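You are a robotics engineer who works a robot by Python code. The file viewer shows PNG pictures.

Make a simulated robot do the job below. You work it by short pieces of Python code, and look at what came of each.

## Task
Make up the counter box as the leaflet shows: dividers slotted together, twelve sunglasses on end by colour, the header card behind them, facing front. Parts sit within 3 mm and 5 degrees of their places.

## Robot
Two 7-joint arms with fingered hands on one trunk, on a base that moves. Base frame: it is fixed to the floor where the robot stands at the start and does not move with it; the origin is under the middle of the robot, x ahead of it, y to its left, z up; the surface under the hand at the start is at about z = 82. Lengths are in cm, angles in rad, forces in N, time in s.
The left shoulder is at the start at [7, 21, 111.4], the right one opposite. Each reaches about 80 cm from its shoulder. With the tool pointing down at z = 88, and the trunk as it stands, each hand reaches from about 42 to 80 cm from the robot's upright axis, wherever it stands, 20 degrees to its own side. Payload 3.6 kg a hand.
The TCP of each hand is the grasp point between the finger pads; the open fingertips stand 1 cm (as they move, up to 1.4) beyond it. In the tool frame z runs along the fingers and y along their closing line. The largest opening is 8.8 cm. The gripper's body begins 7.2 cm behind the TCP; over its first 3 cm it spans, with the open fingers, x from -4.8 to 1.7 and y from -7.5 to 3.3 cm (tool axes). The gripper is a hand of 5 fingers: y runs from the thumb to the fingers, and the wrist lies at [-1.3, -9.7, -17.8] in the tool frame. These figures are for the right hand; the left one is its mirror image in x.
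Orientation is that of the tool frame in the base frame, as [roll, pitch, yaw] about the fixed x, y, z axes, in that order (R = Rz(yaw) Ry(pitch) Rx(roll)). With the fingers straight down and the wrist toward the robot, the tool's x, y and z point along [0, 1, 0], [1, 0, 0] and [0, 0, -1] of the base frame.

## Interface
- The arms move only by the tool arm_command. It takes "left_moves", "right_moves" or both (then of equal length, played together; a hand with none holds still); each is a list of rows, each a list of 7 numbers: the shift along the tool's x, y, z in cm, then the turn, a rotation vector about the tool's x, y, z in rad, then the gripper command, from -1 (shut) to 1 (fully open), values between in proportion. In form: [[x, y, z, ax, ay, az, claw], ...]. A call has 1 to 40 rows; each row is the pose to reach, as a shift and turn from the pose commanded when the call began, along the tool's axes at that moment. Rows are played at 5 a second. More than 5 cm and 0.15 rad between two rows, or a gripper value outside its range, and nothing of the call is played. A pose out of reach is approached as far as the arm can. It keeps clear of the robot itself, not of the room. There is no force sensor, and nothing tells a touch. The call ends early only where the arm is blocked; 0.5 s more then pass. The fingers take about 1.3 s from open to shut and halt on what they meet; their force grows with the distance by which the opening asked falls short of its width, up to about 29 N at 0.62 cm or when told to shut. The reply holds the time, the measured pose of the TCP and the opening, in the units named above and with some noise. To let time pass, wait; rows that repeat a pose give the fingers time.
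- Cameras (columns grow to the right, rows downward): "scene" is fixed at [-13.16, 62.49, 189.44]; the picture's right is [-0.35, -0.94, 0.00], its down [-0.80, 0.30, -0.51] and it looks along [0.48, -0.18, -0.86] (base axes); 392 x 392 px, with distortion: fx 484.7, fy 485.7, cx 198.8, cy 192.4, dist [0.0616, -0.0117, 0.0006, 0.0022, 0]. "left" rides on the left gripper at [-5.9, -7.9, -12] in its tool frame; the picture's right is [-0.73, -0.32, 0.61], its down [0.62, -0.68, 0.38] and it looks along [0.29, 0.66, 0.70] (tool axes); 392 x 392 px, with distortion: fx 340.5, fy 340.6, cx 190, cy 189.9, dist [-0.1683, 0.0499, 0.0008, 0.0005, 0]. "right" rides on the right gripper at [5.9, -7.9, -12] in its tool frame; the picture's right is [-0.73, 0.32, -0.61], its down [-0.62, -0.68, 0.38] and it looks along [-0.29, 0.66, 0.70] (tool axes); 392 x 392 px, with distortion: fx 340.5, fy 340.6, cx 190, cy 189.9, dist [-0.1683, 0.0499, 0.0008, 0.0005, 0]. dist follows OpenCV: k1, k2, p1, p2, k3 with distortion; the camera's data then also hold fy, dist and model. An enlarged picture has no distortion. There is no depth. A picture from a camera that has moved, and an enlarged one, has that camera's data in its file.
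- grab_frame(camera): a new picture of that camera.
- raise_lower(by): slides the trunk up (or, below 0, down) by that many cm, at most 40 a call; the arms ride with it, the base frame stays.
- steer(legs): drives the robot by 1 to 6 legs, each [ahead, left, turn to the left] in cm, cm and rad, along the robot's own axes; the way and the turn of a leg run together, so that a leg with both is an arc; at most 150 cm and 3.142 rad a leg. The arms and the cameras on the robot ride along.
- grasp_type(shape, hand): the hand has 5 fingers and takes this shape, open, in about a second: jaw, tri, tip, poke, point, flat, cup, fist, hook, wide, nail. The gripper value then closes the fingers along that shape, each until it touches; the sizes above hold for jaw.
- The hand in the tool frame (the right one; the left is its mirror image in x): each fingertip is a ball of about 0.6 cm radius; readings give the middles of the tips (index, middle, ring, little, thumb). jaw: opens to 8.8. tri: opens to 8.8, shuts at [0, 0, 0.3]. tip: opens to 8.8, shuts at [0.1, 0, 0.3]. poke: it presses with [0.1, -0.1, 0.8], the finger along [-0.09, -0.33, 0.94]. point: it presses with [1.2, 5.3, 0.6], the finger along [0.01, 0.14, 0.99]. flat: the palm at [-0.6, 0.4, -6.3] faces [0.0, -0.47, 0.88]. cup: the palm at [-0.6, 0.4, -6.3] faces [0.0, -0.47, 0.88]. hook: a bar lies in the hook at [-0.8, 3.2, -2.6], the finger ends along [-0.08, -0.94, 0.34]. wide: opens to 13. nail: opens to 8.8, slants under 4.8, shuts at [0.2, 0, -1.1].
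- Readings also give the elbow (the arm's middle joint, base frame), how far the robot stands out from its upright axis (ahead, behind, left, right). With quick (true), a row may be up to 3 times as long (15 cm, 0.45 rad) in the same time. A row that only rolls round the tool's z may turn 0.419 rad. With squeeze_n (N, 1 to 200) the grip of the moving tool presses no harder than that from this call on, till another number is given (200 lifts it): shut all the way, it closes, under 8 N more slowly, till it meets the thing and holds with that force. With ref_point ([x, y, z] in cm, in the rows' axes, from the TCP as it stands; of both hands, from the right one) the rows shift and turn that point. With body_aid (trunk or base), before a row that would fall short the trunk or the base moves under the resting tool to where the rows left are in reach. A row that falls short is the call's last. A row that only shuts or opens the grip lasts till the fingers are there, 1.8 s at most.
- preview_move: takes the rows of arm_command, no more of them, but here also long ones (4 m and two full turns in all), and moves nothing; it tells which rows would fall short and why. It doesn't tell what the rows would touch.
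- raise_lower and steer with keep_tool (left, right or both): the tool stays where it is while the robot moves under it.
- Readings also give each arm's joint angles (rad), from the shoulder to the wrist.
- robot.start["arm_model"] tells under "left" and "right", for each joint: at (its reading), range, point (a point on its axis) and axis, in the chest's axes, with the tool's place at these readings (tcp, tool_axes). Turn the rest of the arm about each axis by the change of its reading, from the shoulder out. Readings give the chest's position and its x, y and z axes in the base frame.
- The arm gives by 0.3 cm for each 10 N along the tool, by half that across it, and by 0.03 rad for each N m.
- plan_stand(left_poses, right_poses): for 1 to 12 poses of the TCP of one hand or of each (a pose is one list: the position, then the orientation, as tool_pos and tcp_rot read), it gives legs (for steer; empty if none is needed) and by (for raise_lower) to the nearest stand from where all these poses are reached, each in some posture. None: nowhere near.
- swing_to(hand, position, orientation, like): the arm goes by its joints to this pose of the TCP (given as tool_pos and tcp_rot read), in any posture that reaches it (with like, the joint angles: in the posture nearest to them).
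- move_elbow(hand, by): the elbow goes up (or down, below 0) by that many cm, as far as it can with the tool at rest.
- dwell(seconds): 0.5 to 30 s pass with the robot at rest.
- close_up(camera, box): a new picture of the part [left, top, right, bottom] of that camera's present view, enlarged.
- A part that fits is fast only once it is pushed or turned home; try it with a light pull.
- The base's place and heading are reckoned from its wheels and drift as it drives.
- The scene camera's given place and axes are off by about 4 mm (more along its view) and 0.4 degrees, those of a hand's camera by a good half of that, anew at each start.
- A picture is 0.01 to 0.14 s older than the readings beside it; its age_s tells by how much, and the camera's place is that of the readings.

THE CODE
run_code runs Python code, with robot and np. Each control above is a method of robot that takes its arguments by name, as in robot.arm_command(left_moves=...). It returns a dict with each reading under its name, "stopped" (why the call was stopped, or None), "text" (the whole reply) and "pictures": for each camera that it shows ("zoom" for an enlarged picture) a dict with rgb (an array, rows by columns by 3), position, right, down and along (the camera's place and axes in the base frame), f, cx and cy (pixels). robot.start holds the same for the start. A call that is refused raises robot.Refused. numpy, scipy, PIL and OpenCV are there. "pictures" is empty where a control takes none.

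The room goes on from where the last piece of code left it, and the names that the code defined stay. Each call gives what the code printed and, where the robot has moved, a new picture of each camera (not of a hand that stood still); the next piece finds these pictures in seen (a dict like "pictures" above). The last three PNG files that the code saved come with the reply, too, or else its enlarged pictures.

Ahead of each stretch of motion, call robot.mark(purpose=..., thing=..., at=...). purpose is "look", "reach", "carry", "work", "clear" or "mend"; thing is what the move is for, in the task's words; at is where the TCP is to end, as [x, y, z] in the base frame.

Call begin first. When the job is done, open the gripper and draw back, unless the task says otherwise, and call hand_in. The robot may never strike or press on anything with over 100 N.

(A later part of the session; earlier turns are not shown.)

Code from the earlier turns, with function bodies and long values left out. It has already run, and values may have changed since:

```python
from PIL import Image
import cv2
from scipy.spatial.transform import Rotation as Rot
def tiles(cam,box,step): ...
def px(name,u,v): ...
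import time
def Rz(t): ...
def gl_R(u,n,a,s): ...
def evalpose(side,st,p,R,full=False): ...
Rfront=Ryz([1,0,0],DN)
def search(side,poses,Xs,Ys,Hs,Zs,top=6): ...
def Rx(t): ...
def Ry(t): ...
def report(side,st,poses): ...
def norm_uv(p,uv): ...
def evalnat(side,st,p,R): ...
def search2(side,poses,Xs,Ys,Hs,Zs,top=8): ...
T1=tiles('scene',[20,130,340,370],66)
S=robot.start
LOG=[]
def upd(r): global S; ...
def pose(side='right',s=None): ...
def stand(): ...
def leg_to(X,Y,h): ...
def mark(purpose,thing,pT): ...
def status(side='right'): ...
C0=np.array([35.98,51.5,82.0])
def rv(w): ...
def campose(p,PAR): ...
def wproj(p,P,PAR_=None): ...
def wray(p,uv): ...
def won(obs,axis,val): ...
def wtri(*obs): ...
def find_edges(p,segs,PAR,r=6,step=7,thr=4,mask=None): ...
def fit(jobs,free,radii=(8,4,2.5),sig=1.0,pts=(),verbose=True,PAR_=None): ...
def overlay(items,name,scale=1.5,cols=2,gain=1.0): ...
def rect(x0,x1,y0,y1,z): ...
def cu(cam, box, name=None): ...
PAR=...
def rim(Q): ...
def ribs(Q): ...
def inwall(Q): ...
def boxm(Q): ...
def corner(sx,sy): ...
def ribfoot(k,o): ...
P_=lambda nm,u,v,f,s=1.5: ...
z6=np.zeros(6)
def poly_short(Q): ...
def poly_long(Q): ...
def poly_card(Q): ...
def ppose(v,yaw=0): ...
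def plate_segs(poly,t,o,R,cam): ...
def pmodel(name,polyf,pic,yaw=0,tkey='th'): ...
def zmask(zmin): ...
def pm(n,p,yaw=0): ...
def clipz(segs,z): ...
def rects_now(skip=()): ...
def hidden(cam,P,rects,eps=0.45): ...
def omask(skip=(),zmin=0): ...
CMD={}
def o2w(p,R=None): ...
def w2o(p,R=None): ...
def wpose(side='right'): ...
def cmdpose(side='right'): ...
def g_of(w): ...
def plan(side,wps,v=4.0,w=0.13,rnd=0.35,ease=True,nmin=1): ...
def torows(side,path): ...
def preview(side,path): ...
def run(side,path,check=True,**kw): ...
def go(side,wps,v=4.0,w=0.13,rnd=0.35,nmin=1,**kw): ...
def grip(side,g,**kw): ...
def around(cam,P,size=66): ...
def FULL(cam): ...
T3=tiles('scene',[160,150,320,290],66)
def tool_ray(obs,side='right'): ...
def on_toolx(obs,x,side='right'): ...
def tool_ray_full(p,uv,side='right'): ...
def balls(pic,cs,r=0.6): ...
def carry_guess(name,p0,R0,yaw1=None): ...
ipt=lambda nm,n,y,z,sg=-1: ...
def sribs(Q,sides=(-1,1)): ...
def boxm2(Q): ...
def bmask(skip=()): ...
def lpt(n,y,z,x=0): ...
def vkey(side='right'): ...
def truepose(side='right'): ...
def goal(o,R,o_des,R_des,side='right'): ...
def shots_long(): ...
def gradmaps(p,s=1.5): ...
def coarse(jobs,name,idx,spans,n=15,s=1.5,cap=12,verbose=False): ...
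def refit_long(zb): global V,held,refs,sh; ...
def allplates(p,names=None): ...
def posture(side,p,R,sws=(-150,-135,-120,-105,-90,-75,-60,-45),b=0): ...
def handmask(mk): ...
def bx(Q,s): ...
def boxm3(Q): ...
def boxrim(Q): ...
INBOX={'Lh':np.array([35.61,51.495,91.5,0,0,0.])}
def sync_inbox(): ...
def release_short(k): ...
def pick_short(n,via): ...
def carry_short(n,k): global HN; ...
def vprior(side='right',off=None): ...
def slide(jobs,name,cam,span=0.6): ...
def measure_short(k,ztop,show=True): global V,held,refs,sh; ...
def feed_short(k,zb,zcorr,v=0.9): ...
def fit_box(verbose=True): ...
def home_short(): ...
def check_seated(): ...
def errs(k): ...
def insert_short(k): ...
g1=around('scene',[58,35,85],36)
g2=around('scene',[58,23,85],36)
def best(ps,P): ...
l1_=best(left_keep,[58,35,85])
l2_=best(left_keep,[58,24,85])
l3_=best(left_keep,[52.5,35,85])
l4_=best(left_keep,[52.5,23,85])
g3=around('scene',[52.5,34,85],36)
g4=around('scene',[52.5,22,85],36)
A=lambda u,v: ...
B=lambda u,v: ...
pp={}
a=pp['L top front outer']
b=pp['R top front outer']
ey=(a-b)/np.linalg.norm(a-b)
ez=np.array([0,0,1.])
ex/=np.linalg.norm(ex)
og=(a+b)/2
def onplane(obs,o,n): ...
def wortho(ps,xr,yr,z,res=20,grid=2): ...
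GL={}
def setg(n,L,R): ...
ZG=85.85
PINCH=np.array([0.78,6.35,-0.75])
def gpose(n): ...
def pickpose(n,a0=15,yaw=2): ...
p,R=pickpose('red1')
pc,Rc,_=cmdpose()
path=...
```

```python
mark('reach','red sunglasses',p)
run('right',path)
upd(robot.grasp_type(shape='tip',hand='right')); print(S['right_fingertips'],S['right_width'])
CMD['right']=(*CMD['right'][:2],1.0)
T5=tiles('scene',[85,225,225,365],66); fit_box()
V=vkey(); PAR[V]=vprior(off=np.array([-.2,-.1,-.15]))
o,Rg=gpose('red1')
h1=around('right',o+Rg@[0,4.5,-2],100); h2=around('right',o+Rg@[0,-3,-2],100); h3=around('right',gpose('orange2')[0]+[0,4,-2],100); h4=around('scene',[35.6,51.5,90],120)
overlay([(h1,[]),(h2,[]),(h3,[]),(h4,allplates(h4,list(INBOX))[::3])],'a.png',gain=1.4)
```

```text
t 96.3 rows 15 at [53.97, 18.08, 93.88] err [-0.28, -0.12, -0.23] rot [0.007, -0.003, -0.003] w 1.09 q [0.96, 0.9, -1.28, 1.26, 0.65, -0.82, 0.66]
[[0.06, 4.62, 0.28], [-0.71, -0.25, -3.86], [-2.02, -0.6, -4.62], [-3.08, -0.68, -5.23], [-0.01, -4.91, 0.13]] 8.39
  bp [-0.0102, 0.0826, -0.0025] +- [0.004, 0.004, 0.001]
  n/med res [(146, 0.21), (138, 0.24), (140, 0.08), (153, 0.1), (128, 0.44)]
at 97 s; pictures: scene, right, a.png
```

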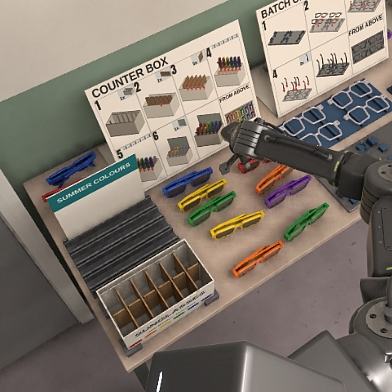

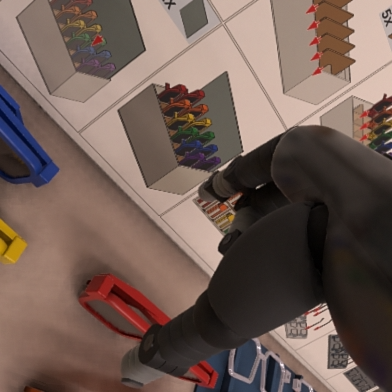

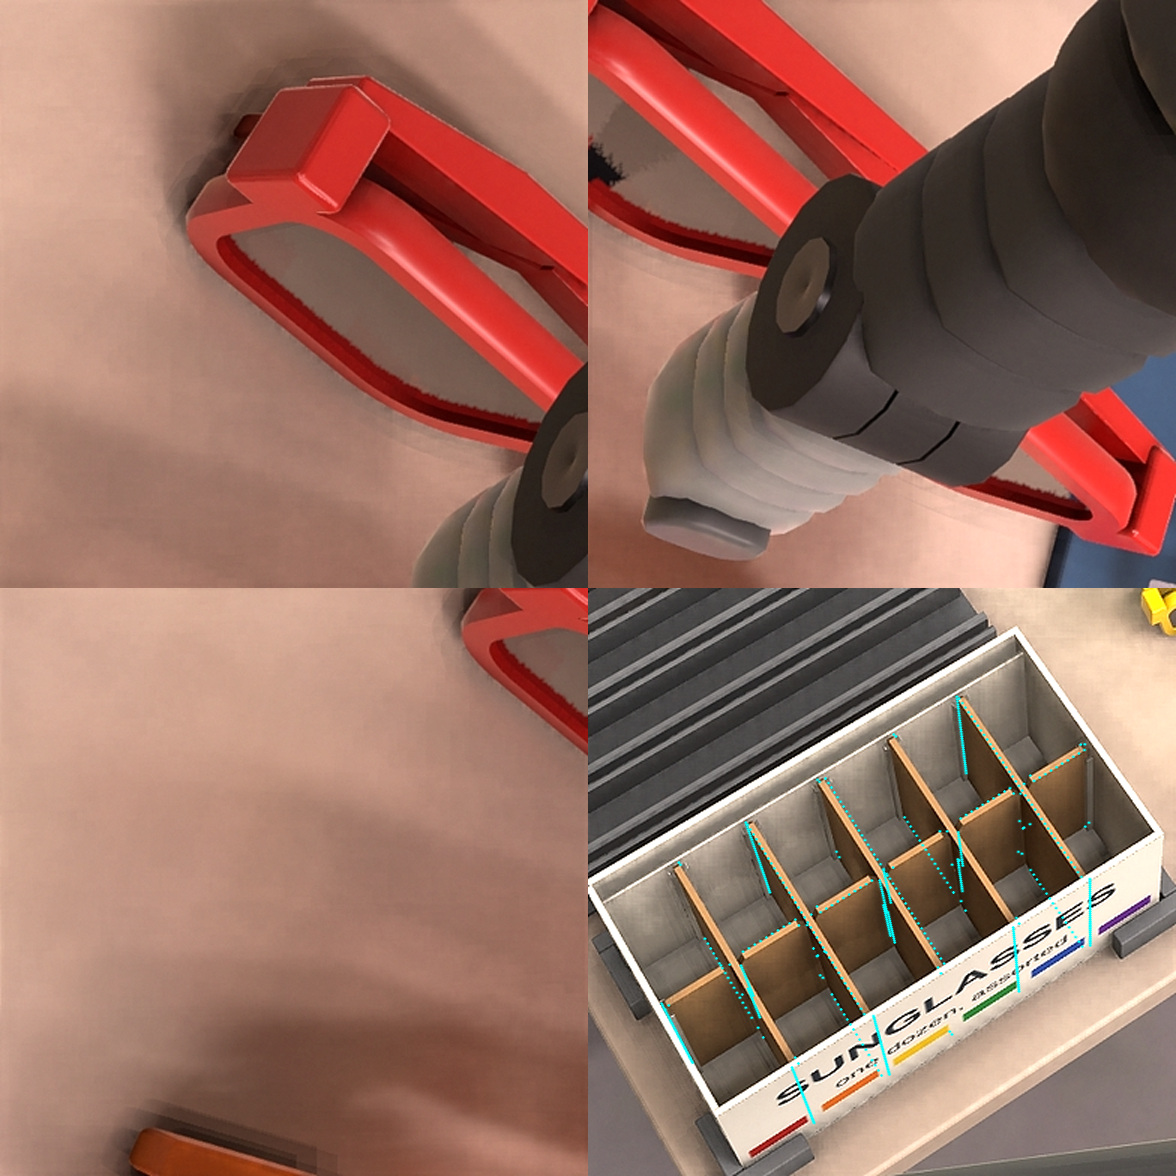

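```python
lib5=r'''
def boxedges(lo,hi,c):
    lo=np.array(lo,float);hi=np.array(hi,float); s=[]
    for ax in range(3):
        a,b=[k for k in range(3) if k!=ax]
        for i in (0,1):
            for j in (0,1):
                vis=lambda k,m:(c[k]>hi[k]) if m else (c[k]<lo[k])
                if vis(a,i)!=vis(b,j): s.append((ax,a,i,b,j))   # outline edges only
    return s
def gmodel(name,pic,base=np.eye(3),parts='lobt'):
    cam=campose(pic,PAR)[0]; v=PAR[name]; R=rv(v[3:])@base; c=R.T@(cam-v[:3])
    def blocks(Q):
        h,w,d,t=Q['gblk']; return [((0,h-w,-t),(d,h,0)),((0,-h,-t),(d,-h+w,0))]
    be=[boxedges(lo,hi,c) for lo,hi in blocks(PAR)]
    def f(Q):
        s=[]
        if 'l' in parts and c[0]<0:
            L=Q['glens'].reshape(-1,2)
            for sg in (1,-1):
                P=np.stack([np.zeros(len(L)),sg*L[:,0],L[:,1]],1); s+=list(zip(P,np.roll(P,-1,0)))
        if 'o' in parts:
            L=Q['gout'].reshape(-1,2); n=len(L)
            for sg in (1,-1):
                for i in range(n-1):
                    a,b=L[i]*[sg,1],L[i+1]*[sg,1]; m=np.array([-(b-a)[1],(b-a)[0]])*sg
                    side=(c[1:]-a)@m>0; x=Q['gth'][0] if side==(c[0]<0) else Q['gth'][1]
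                    s.append(([x,*a],[x,*b]))
        if 'b' in parts:
            for (lo,hi),ee in zip(blocks(Q),be):
                for ax,a,i,b,j in ee:
                    p=np.array(lo,float); p[a]=(lo,hi)[i][a]; p[b]=(lo,hi)[j][b]; q=p.copy(); q[ax]=hi[ax]; s.append((p,q))
        if 't' in parts:
            T=Q['gtem'].reshape(-1,4)   # y, x of the outer face, z top, z bottom
            for i in range(len(T)-1):
                k=2 if (c[2]>0)==(c[0]<1.5) else 3
                s.append(([T[i,1],T[i,0],T[i,k]],[T[i+1,1],T[i+1,0],T[i+1,k]]))
        v=Q[name]; return np.array(s,float)@(rv(v[3:])@base).T+v[:3]
    return f
'''
open('lib5.py','w').write(lib5); exec(lib5)
PAR['gblk']=np.array([6.95,0.75,1.27,1.42]); PAR['gth']=np.array([0.55,0.05])
PAR['glens']=np.array([(5.94,-1.24),(5.74,-0.66),(5.3,-0.36),(1.6,-0.36),(1.18,-0.56),(1.04,-1.04),(1.42,-2.66),(1.63,-3.1),(2.05,-3.38),(5.25,-3.48),(5.66,-3.24),(5.82,-2.7)]).ravel()
PAR['gout']=np.array([(6.33,-1.6),(6.22,-2.9),(5.95,-3.55),(5.35,-3.92),(1.96,-3.86),(1.35,-3.45),(1.0,-2.8),(0.65,-1.3)]).ravel()
PAR['gtem']=np.array([(6.75,1.5,-0.1,-1.35),(4.1,2.0,-0.2,-1.25),(-2.7,2.42,-0.45,-1.2)]).ravel()
for n in GL: PAR[n]=np.array([GL[n][0],GL[n][1],ZG,0,0,GL[n][2]])
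gs=dict(blue1=[g1,g2,l1_,l2_],yellow1=[g3,g4,l3_,l4_],red1=[h1,h2,best(T1,[53,12,85]),best(T1,[53,6,85])])
overlay([(q,gmodel(n,q)(PAR)) for n,q in [('blue1',g1),('blue1',l1_),('yellow1',g4),('red1',h1)]],'a.png',gain=1.3)
```

```text
at 97 s; pictures: a.png
```

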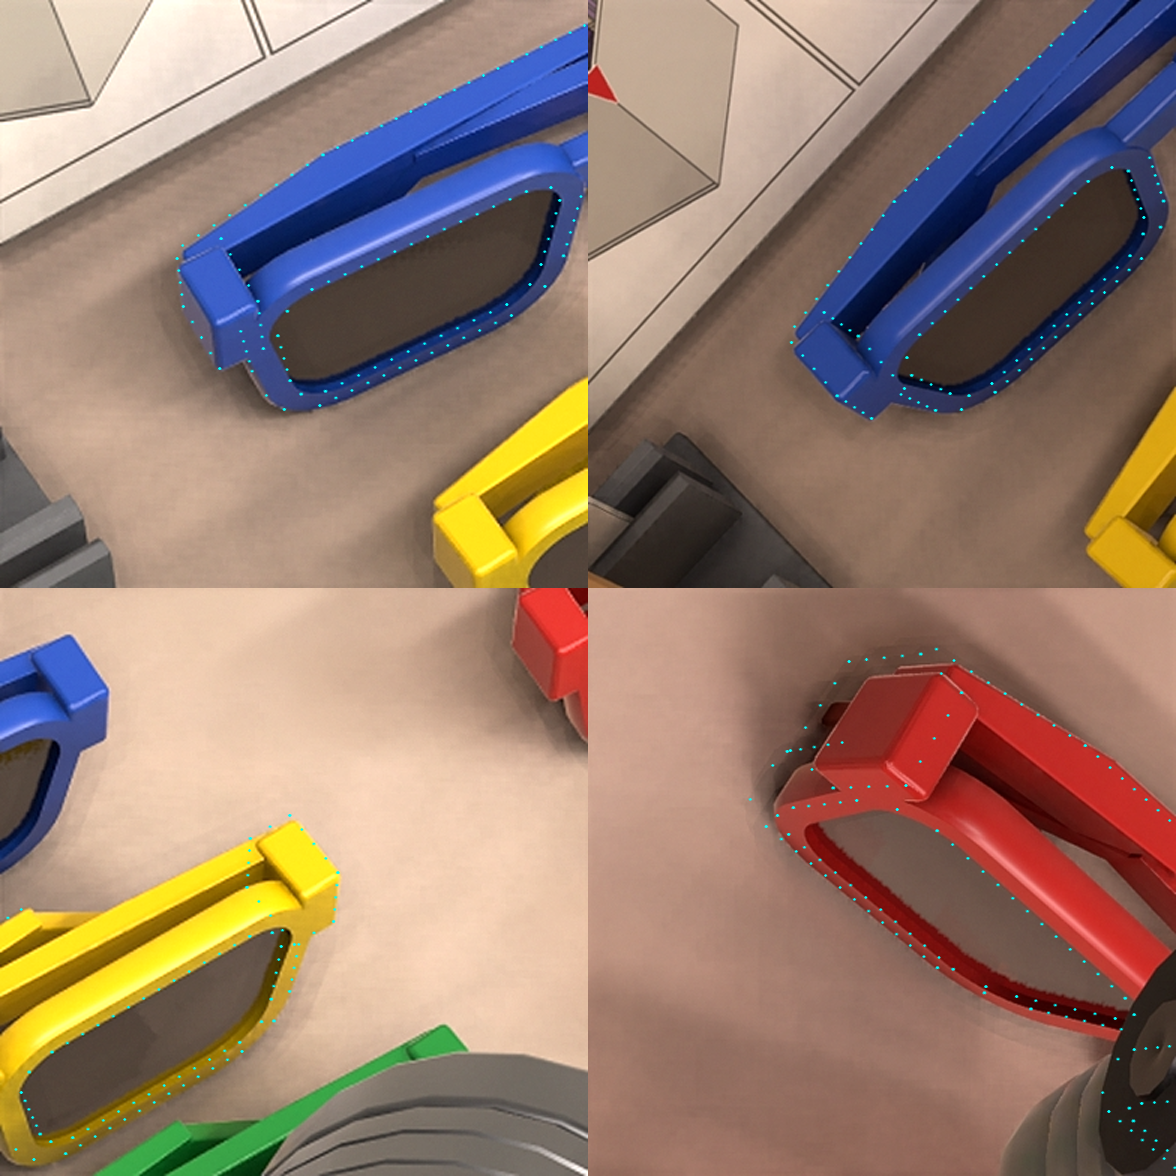

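```python
V0=PAR[V].copy()
jr=[(q,gmodel('red1',q),handmask(None)) for q in [h1]]
coarse(jr,V,(0,1,2),(.5,.5,.3),n=21,s=2.5,verbose=True)
PAR['gout'][1::2]-=np.array([0,0,0.08,0.15,0.15,0.1,0,0])
GJ=[(q,gmodel(n,q),None) for n in ['blue1','yellow1'] for q in gs[n]]+[(q,gmodel('red1',q),None) for q in gs['red1'][2:]]+jr
fr={n:(PAR[n].copy(),[.2,.2,.1,.003,.01,.02]) for n in gs}
fr.update({k:(PAR[k].copy(),0.1) for k in ['gblk','glens','gout','gtem','gth']}); fr[V]=(V0,[.2,.2,.2,.004,.004,.004])
PAR['vl0']=np.zeros(6); fr['vl0']=(z6,[.1,.1,.1,.002,.002,.002])
t0=time.time(); _=fit(GJ,fr,radii=(7,4,3),sig=2); print(time.time()-t0)
overlay([(q,gmodel(n,q)(PAR)) for n,q in [('blue1',g1),('blue1',l1_),('yellow1',g4),('red1',h1)]],'a.png',gain=1.3)
print('true-cmd',truepose()[0]-cmdpose()[0])
```

```text
coarse vr44 [ 0.1   0.15 -0.3 ] 2.14 median 1.1
  blue1 [57.1941, 29.7502, 85.8541, 0.0004, -0.0047, -0.0787] +- [0.038, 0.023, 0.066, 0.003, 0.005, 0.002]
  yellow1 [51.8484, 28.7328, 85.8734, 0.0004, -0.0082, -0.001] +- [0.034, 0.023, 0.065, 0.002, 0.005, 0.001]
  red1 [52.7116, 9.6466, 85.8797, 0.0003, -0.0059, -0.0885] +- [0.044, 0.047, 0.083, 0.003, 0.005, 0.002]
  gblk [6.9656, 0.7526, 1.2315, 1.4372] +- [0.009, 0.013, 0.014, 0.027]
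  glens [6.0805, -1.2214, 5.8629, -0.571, 5.3396, -0.3779, 1.6099, -0.3792, 1.2078, -0.5936, 0.9831, -1.065, 1.3139, -2.6942, 1.5808, -3.1433, 2.0523, -3.2916, 5.2774, -3.325, 5.6079, -3.2164, 5.7888, -2.6951] +- [0.028, 0.087, 0.055, 0.054, 0.084, 0.028, 0.079, 0.029, 0.059, 0.066, 0.023, 0.072, 0.028, 0.095, 0.085, 0.08, 0.098, 0.036, 0.096, 0.038, 0.055, 0.069, 0.028, 0.095]
  gout [6.4419, -1.6205, 6.2059, -2.914, 5.912, -3.5331, 5.2536, -4.0457, 1.9741, -4.0508, 1.2647, -3.5964, 0.8928, -2.8578, 0.5786, -1.314] +- [0.039, 0.099, 0.038, 0.086, 0.051, 0.065, 0.067, 0.039, 0.071, 0.038, 0.062, 0.066, 0.039, 0.09, 0.039, 0.098]
  gtem [6.7435, 1.4667, -0.1159, -1.35, 4.0614, 2.0334, -0.2063, -1.25, -2.7005, 2.3847, -0.4827, -1.2] +- [0.098, 0.042, 0.081, 0.1, 0.066, 0.037, 0.072, 0.1, 0.1, 0.039, 0.078, 0.1]
  gth [0.598, 0.0222] +- [0.053, 0.016]
  vr44 [0.1263, 0.1438, -0.075, 0.0021, 0.0026, 0.0013] +- [0.09, 0.087, 0.108, 0.003, 0.003, 0.003]
  vl0 [0.0372, -0.0054, -0.0197, 0.0001, 0.0007, -0.0004] +- [0.059, 0.07, 0.058, 0.001, 0.001, 0.001]
  n/med res [(165, 0.17), (121, 0.28), (160, 0.15), (105, 0.27), (169, 0.21), (117, 0.29), (220, 0.25), (52, 0.29), (89, 0.15), (62, 0.15), (153, 0.22)]
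34.858994483947754
true-cmd [-0.16  0.08 -0.37]
at 97 s; pictures: a.png
```

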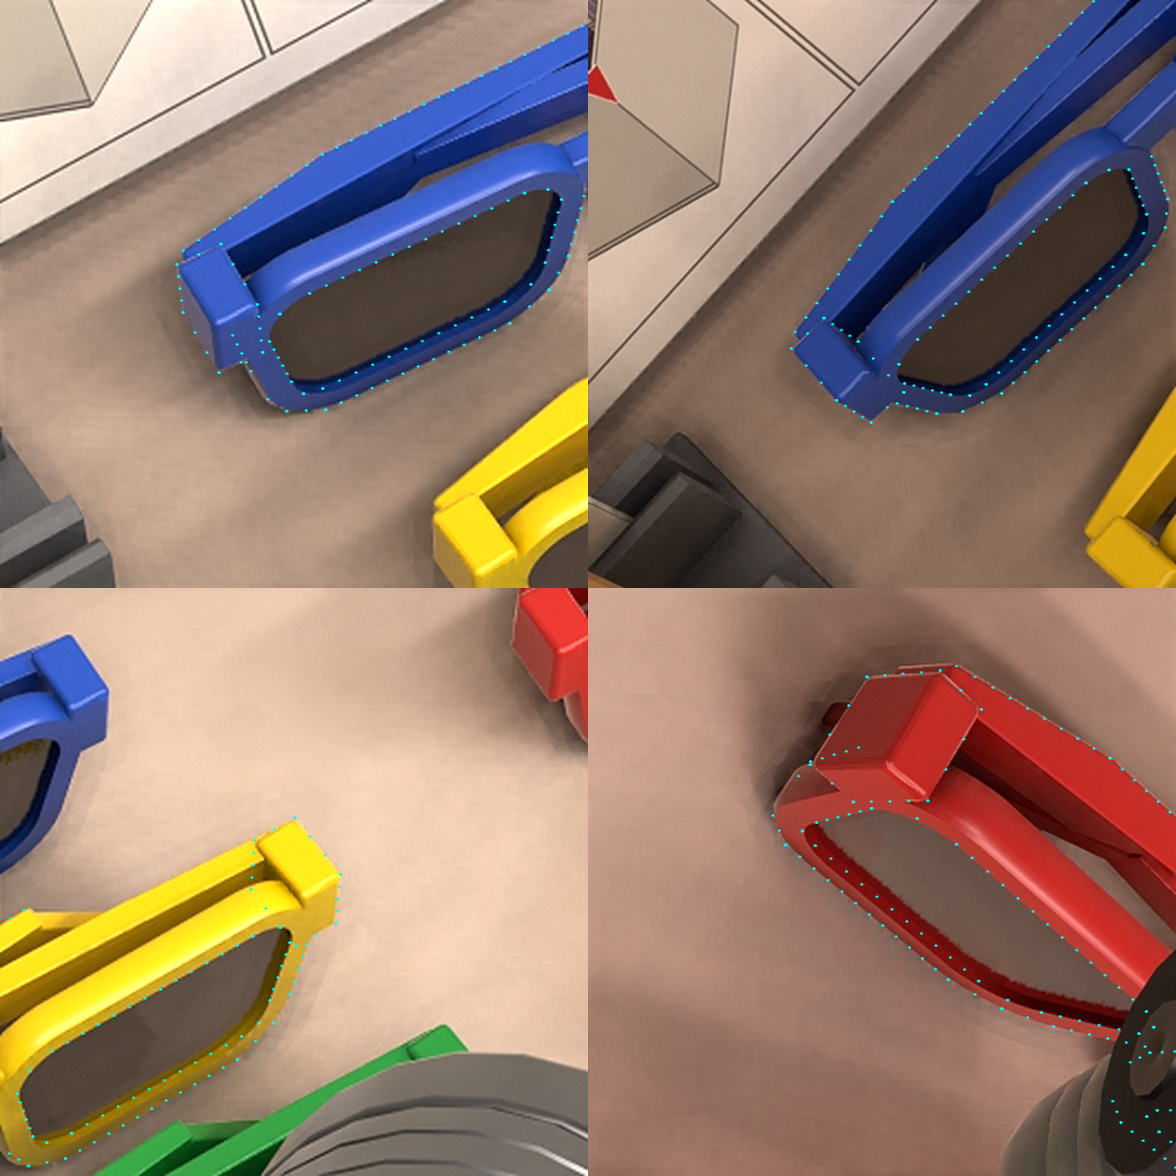

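```python
lib5=lib5.replace("P=np.stack([np.zeros(len(L)),sg*L[:,0],L[:,1]],1); s+=list(zip(P,np.roll(P,-1,0)))",
"""P=L*[sg,1]
                for a,b in zip(P,np.roll(P,-1,0)):
                    m=np.array([-(b-a)[1],(b-a)[0]])*sg; x=Q['gth'][2] if (c[1:]-a)@m>0 else 0.0
                    s.append(([x,*a],[x,*b]))""")
open('lib5.py','w').write(lib5); exec(lib5)
PAR['gth']=np.array([0.6,0.02,0.2]); PAR['glens'][[13,15,17,19,21]]=[-2.75,-3.3,-3.56,-3.58,-3.35]
GJ=[(q,gmodel(n,q),None) for n in ['blue1','yellow1'] for q in gs[n]]+[(q,gmodel('red1',q),None) for q in gs['red1'][2:]]+[(h1,gmodel('red1',h1),handmask(None))]
fr.update({k:(PAR[k].copy(),0.1) for k in ['glens','gth']})
_=fit(GJ,fr,radii=(5,3),sig=2)
overlay([(q,gmodel(n,q)(PAR)) for n,q in [('blue1',g1),('red1',h1)]],'a.png',gain=1.3)
rows=[];rhs=[]
for k in [k for k in PAR if k.startswith('vr')]:
    i=int(k[2:]); 
    if i in (5,44): continue
    s=LOG[i-1]; p,R=o2w(*pose('right',s)); v=PAR[k]
    camtool=np.array([[-0.73,0.32,-0.61],[-0.62,-0.68,0.38],[-0.29,0.66,0.70]]).T; C=R@camtool; o=p+R@[5.9,-7.9,-12]
    M=np.zeros((6,10)); M[:3,:3]=np.eye(3); M[:3,3]=np.cross([0,0,1],o-C0); M[:3,4:7]=C; M[5,3]=1; M[3:,7:]=C
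    W=np.array([1/.1]*3+[1/.002]*3); rows.append(M*W[:,None]); rhs.append(v*W); print(k,np.round(R[:,1]),v[:3],np.round(v[3:],4).tolist())
Wp=np.array([1/2,1/2,1/.3,1/.03]+[1/.25]*3+[1/.004]*3); cur=np.concatenate([PAR['d1'],PAR['m_right']])
x=np.linalg.lstsq(np.vstack(rows+[np.diag(Wp)]),np.concatenate(rhs+[-cur*Wp]),rcond=None)[0]
print('delta',np.round(x,4).tolist()); print('new',np.round(cur+x,4).tolist(),'mount change in tool frame',camtool@x[4:7])
```

```text
blue1 [57.1885, 29.7513, 85.8565, 0.0006, -0.0032, -0.0785] +- [0.038, 0.023, 0.066, 0.003, 0.006, 0.002]
  yellow1 [51.852, 28.7291, 85.8533, 0.0008, -0.0069, -0.0007] +- [0.034, 0.023, 0.065, 0.002, 0.005, 0.001]
  red1 [52.7056, 9.6457, 85.8777, 0.0004, -0.0054, -0.0882] +- [0.044, 0.047, 0.083, 0.003, 0.005, 0.002]
  gblk [6.9691, 0.7555, 1.2348, 1.4244] +- [0.009, 0.013, 0.015, 0.028]
  glens [6.0975, -1.1918, 5.9033, -0.5603, 5.3653, -0.3666, 1.6112, -0.3693, 1.2029, -0.596, 0.9779, -1.07, 1.324, -2.7522, 1.5857, -3.2836, 2.0747, -3.5855, 5.2718, -3.5816, 5.568, -3.3336, 5.7888, -2.6998] +- [0.029, 0.084, 0.056, 0.055, 0.083, 0.03, 0.077, 0.03, 0.06, 0.066, 0.028, 0.074, 0.03, 0.087, 0.061, 0.07, 0.076, 0.036, 0.098, 0.037, 0.051, 0.095, 0.029, 0.097]
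  gout [6.4378, -1.6197, 6.2099, -2.9149, 5.9044, -3.5344, 5.251, -4.03, 1.9743, -4.0369, 1.2706, -3.5881, 0.8973, -2.8581, 0.5812, -1.3141] +- [0.041, 0.099, 0.039, 0.087, 0.053, 0.067, 0.067, 0.038, 0.071, 0.038, 0.061, 0.066, 0.039, 0.09, 0.04, 0.098]
  gtem [6.7443, 1.4713, -0.112, -1.35, 4.0625, 2.0385, -0.2019, -1.25, -2.7004, 2.3904, -0.4781, -1.2] +- [0.098, 0.042, 0.081, 0.1, 0.066, 0.037, 0.072, 0.1, 0.1, 0.04, 0.078, 0.1]
  gth [0.6032, 0.025, 0.2675] +- [0.047, 0.021, 0.019]
  vr44 [0.1279, 0.141, -0.0717, 0.0023, 0.0027, 0.0011] +- [0.09, 0.087, 0.108, 0.003, 0.003, 0.003]
  vl0 [0.0241, -0.0036, -0.003, -0.0, 0.0006, -0.0003] +- [0.059, 0.07, 0.058, 0.001, 0.001, 0.001]
  n/med res [(165, 0.15), (124, 0.22), (160, 0.11), (105, 0.23), (172, 0.18), (120, 0.3), (224, 0.22), (53, 0.37), (91, 0.15), (62, 0.14), (173, 0.2)]
vr4 [ 1. -0. -0.] [-0.01 -0.   -0.04] [-0.0006, 0.0004, -0.0003]
vr1 [ 1. -0. -0.] [0.01 0.   0.03] [0.0011, -0.0003, 0.0005]
vr8 [ 1. -0.  0.] [ 0.21 -0.07 -0.15] [-0.0008, 0.0013, -0.0004]
vr9 [1. 0. 0.] [-0.    0.13  0.08] [0.0005, 0.0018, -0.0002]
vr10 [1. 0. 0.] [0.14 0.05 0.07] [-0.0003, 0.0017, 0.0011]
vr11 [1. 0. 0.] [ 0.15 -0.07  0.18] [-0.0004, 0.0024, 0.0032]
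vr15 [-0.  1.  0.] [-0.22 -0.16  0.04] [-0.0021, -0.0003, 0.0005]
vr16 [0. 1. 0.] [-0.35 -0.13 -0.02] [-0.0006, -0.0015, 0.0001]
vr21 [0. 1. 0.] [-0.2  -0.21  0.08] [-0.0014, 0.0008, 0.0031]
vr22 [-0.  1.  0.] [-0.29 -0.06  0.06] [-0.0023, 0.0012, -0.0002]
vr27 [-0.  1.  0.] [-0.15 -0.17  0.08] [-0.0008, 0.0019, 0.0014]
vr28 [-0.  1.  0.] [-0.27 -0.1   0.12] [-0.0018, 0.0038, 0.0029]
vr33 [-0.  1.  0.] [-0.22 -0.07  0.1 ] [-0.0007, -0.0001, 0.0028]
vr34 [-0.  1.  0.] [-0.33 -0.22  0.02] [-0.0011, 0.0042, 0.0023]
vr39 [-0.  1.  0.] [-0.26 -0.2   0.01] [-0.0021, -0.0016, 0.0012]
vr40 [-0.  1.  0.] [-0.29 -0.16  0.02] [0.0009, 0.0016, 0.0014]
delta [-0.0188, -0.2336, -0.1463, 0.0022, -0.029, -0.3099, -0.1234, -0.0013, -0.0007, 0.0007]
new [0.608, -0.3604, -0.1464, 0.0018, -0.1486, -0.2367, 0.2006, 0.0002, -0.0043, 0.0017] mount change in tool frame [ 0.25  0.12 -0.19]
at 97 s; pictures: a.png
```

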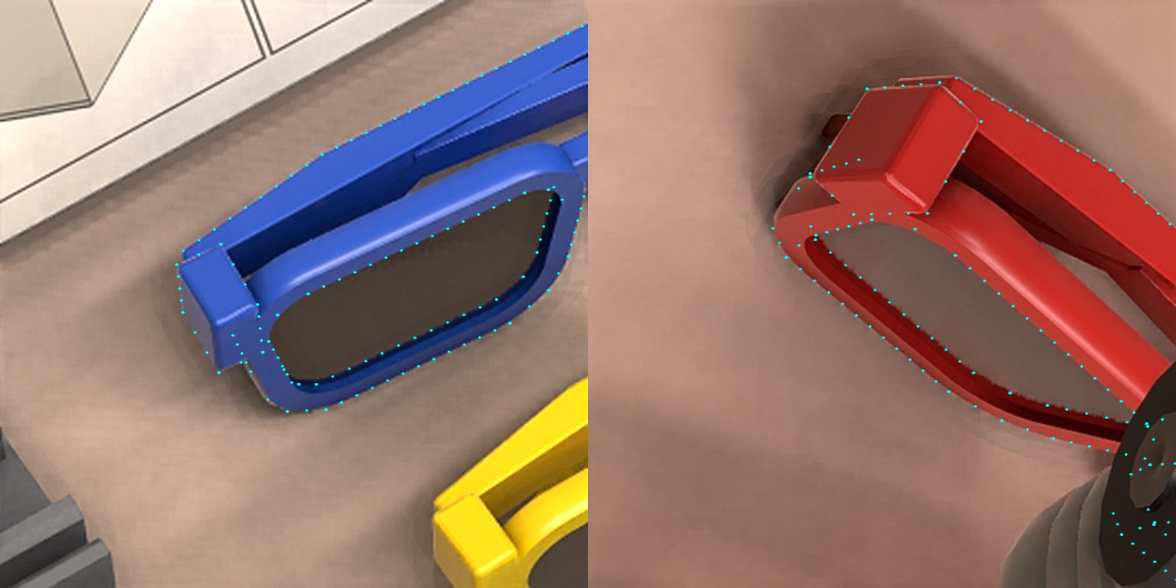

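```python
PAR['d1']=PAR['d1']+x[:4]; PAR['m_right']=PAR['m_right']+x[4:]
PAR['glens'][:4]=[5.98,-1.2,5.76,-0.62]
OFF=np.array([-.2,-.08,-.22])
PAR[V]=vprior(); jr=[(h1,gmodel('red1',h1),handmask(None))]
vp=PAR[V].copy(); coarse(jr,V,(0,1,2),(.4,.4,.1),n=21,s=2.5); fit(jr,{V:(vp,[.12,.12,.08,.003,.003,.003])},radii=(6,3),sig=3)
off=truepose()[0]-cmdpose()[0]; print(off)
def gpose(n): return PAR[n][:3].copy(),rv(PAR[n][3:])
p,R=pickpose('red1'); pcmd=p-off; print(p,pcmd)
G3=g_of(2.9)
go('right',[(pcmd-R[:,2]*3.5,R,G3),(pcmd,R,None)],v=[2,1.3])
print(S['right_fingertips'])
V=vkey(); PAR[V]=vprior(off=off); h1=around('right',p,130); h2=around('scene',p,40)
jr=[(h1,gmodel('red1',h1),handmask(None))]
vp=PAR[V].copy(); coarse(jr,V,(0,1,2),(.3,.3,.1),n=21,s=2.5); fit(jr,{V:(vp,[.12,.12,.08,.003,.003,.003])},radii=(6,3),sig=3)
pt,Rt=truepose(); tips=np.array(S['right_fingertips'])[[0,4]]@Rt.T+pt; o,Rg=gpose('red1'); print('tips in glasses frame',(tips-o)@Rg)
overlay([(q,np.concatenate([gmodel('red1',q)(PAR),balls(q,tips)])) for q in [h1,h2]],'a.png',gain=1.3)
```

```text
vr44 [-0.0411, 0.0805, -0.0128, 0.0016, 0.0028, 0.0007] +- [0.061, 0.063, 0.06, 0.002, 0.002, 0.002]
  n/med res [(170, 0.24)]
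[-0.33  0.01 -0.31]
[54.04 15.88 85.45] [54.38 15.87 85.76]
t 99.5 rows 9 at [54.12, 15.85, 85.46] err [-0.26, -0.02, -0.29] rot [0.005, -0.002, 0.001] w 2.49 q [0.86, 0.74, -1.29, 0.9, 0.64, -0.56, 0.58]
[[-0.02, 2.0, 0.41], [-0.75, -0.28, -4.02], [-2.09, -0.52, -4.63], [-3.08, -0.68, -5.23], [-0.02, -2.09, 0.28]]
  vr45 [-0.0089, 0.1704, -0.0542, -0.0019, 0.001, 0.0002] +- [0.059, 0.064, 0.063, 0.003, 0.003, 0.003]
  n/med res [(58, 0.59)]
tips in glasses frame [[ 2.83  6.4  -0.86]
 [-1.25  6.29 -0.73]]
at 99 s; pictures: scene, right, a.png
```

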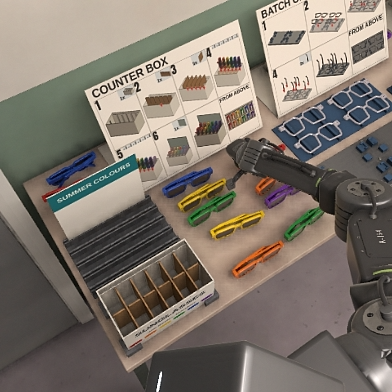

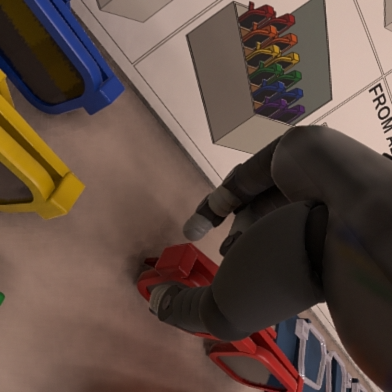

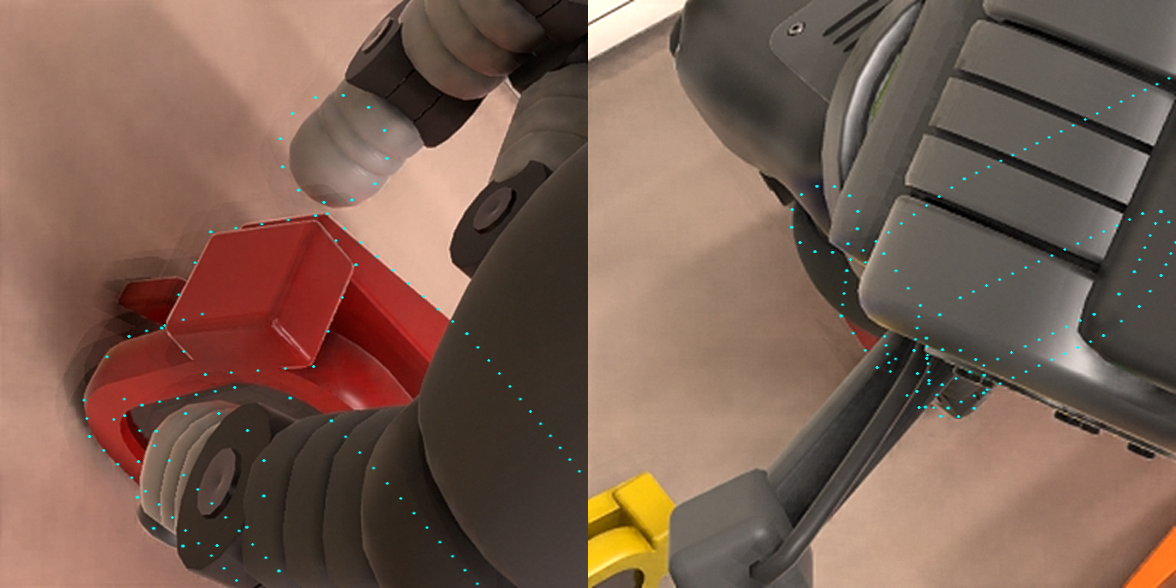

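```python
grip('right',-1,squeeze_n=1.5)
print(S['right_fingertips'])
h0=around('right',p,130)
pc,Rc,_=cmdpose()
mark('carry','red sunglasses',[39.7,60.4,95.8])
go('right',[(pc+Rg@[0,-0.8,4.5],None,None)],v=1.2)
print(S['right_fingertips'])
h1=around('right',cmdpose()[0],130); h2=around('scene',p+[0,-6,0],66)
overlay([(h0,[]),(h1,[]),(FULL('right'),[]),(h2,[])],'a.png',gain=1.3)
```

```text
t 100.6 rows 1 at [54.14, 15.83, 85.45] err [-0.24, -0.05, -0.3] rot [0.005, -0.002, 0.001] w 1.37 q [0.86, 0.74, -1.29, 0.9, 0.64, -0.56, 0.58]
[[0.02, 1.22, 0.29], [-0.73, -0.35, -4.12], [-2.12, -0.61, -4.79], [-3.05, -0.77, -5.34], [0.0, -1.28, 0.27]]
t 102.2 rows 6 at [54.06, 15.05, 89.93] err [-0.22, -0.02, -0.32] rot [0.005, -0.002, 0.001] w 1.35 q [0.9, 0.86, -1.26, 1.08, 0.67, -0.67, 0.57]
[[0.02, 1.22, 0.29], [-0.8, -0.27, -4.22], [-2.12, -0.61, -4.79], [-3.05, -0.77, -5.34], [0.0, -1.42, 0.31]]
at 102 s; pictures: scene, right, a.png
```

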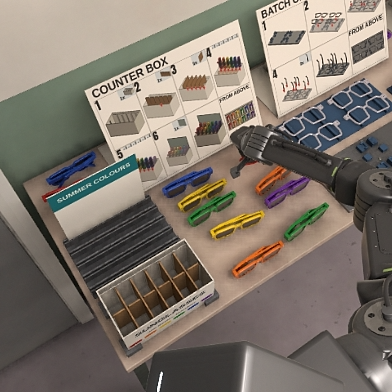

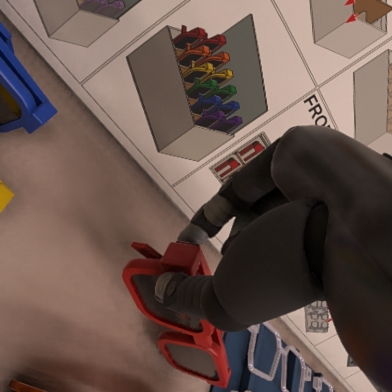

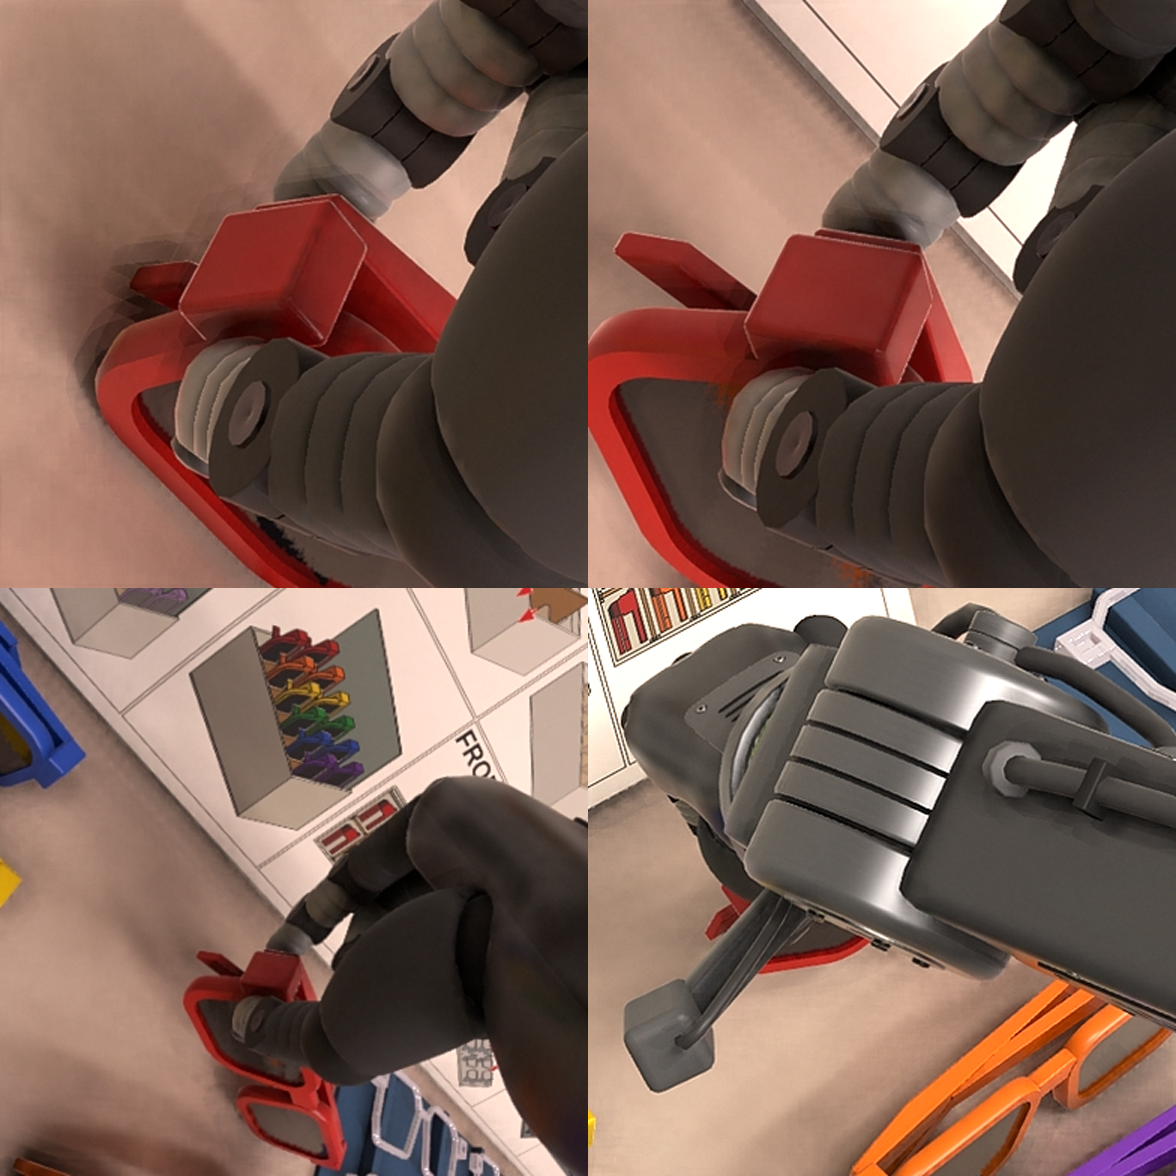

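```python
def fit_held(name,guess_theta,R_pick_rel=None,pics=None,span=0.6,verbose=True):
    """pose of the pair in the hand: first a search over the swing angle about the pinch, then a free fit"""
    pt,Rt=truepose(); tips=np.array(S['right_fingertips'])[[0,4]]@Rt.T+pt; pin=tips.mean(0)
    def Rof(a): return Rt@gl_R([0,0,1],[-1,0,0],a,-1).T
    PAR['_a']=np.array([guess_theta,0,0,0]); 
    def setpose(Q):
        a=Q['_a']; R=Rof(a[0]); Q2=dict(Q); Q2[name]=np.concatenate([pin-R@(PINCH+a[1:]),Rot.from_matrix(R).as_rotvec()]); return Q2
    PAR[name]=setpose(PAR)[name]
    if pics is None:
        o,R=gpose(name); pics=[around('right',o+R@[0,4.2,-2],130),around('right',o+R@[0,-3.5,-2],110)]
    full=FULL('right'); small=cu('right',[0,192,200,392]) if guess_theta>1 else cu('right',[80,212,260,392])
    best_=(-1,None)
    for a in guess_theta+np.arange(-span,span+1e-6,0.04):
        PAR['_a']=np.array([a,0,0,0]); PAR[name]=setpose(PAR)[name]; m=gmodel(name,small)
        sc=coarse([(small,lambda Q:m(setpose(Q)),handmask(None))],'_a',(0,1,2,3),(.02,.2,.3,.3),n=5,s=2)
        if sc>best_[0]: best_=(sc,PAR['_a'].copy())
    PAR['_a']=best_[1]; PAR[name]=setpose(PAR)[name]
    if verbose: print('  swing',np.degrees(best_[1][0]).round(1),best_[1][1:],round(best_[0],2))
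    o,R=gpose(name); pics=[small,around('right',o+R@[0,4.2,-2],130),around('right',o+R@[0,-3.5,-2],100)]
    jobs=[(q,gmodel(name,q),handmask(None)) for q in pics]
    return jobs,pin
def held_report(name):
    pt,Rt=truepose(); tips=np.array(S['right_fingertips'])[[0,4]]@Rt.T+pt; o,R=gpose(name)
    print('  tips in glasses frame',((tips-o)@R).round(2).tolist(),'long axis',R[:,1].round(3).tolist(),'in tool',(Rt.T@R[:,1]).round(3).tolist(),'normal in tool',(Rt.T@R[:,0]).round(3).tolist())
pc,Rc,_=cmdpose()
go('right',[(pc+Rg@[0,-1.5,5],None,None),(pc+Rg@[0,-1.5,10.5],None,None)],v=1.6)
V=vkey(); PAR[V]=vprior(off=off)
jobs,pin=fit_held('red1',np.radians(75))
_=fit(jobs,{'red1':(PAR['red1'].copy(),[.5,.5,.5,.15,.15,.15])},radii=(14,8,4),sig=2)
held_report('red1')
h2=around('scene',gpose('red1')[0],80)
overlay([(q,m(PAR)) for q,m,_ in jobs]+[(h2,gmodel('red1',h2)(PAR))],'a.png',gain=1.3)
```

```text
t 104.4 rows 9 at [53.83, 13.29, 100.37] err [-0.27, -0.29, -0.38] rot [0.003, -0.001, 0.001] w 1.30 q [1.05, 1.03, -1.25, 1.32, 0.82, -0.87, 0.48]
  swing 81.9 [ 0.2  -0.15  0.3 ] 1.81
  red1 [52.5325, 10.9262, 94.937, 1.1737, -0.0283, -0.0457] +- [0.023, 0.037, 0.063, 0.001, 0.003, 0.003]
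  n/med res [(124, 0.86), (174, 1.02), (150, 1.18)]
  tips in glasses frame [[2.32, 5.88, -0.45], [-0.16, 5.79, -0.38]] long axis [0.021, 0.386, 0.922] in tool [0.137, 0.006, -0.991] normal in tool [0.004, 1.0, 0.007]
at 104 s; pictures: scene, right, a.png
```

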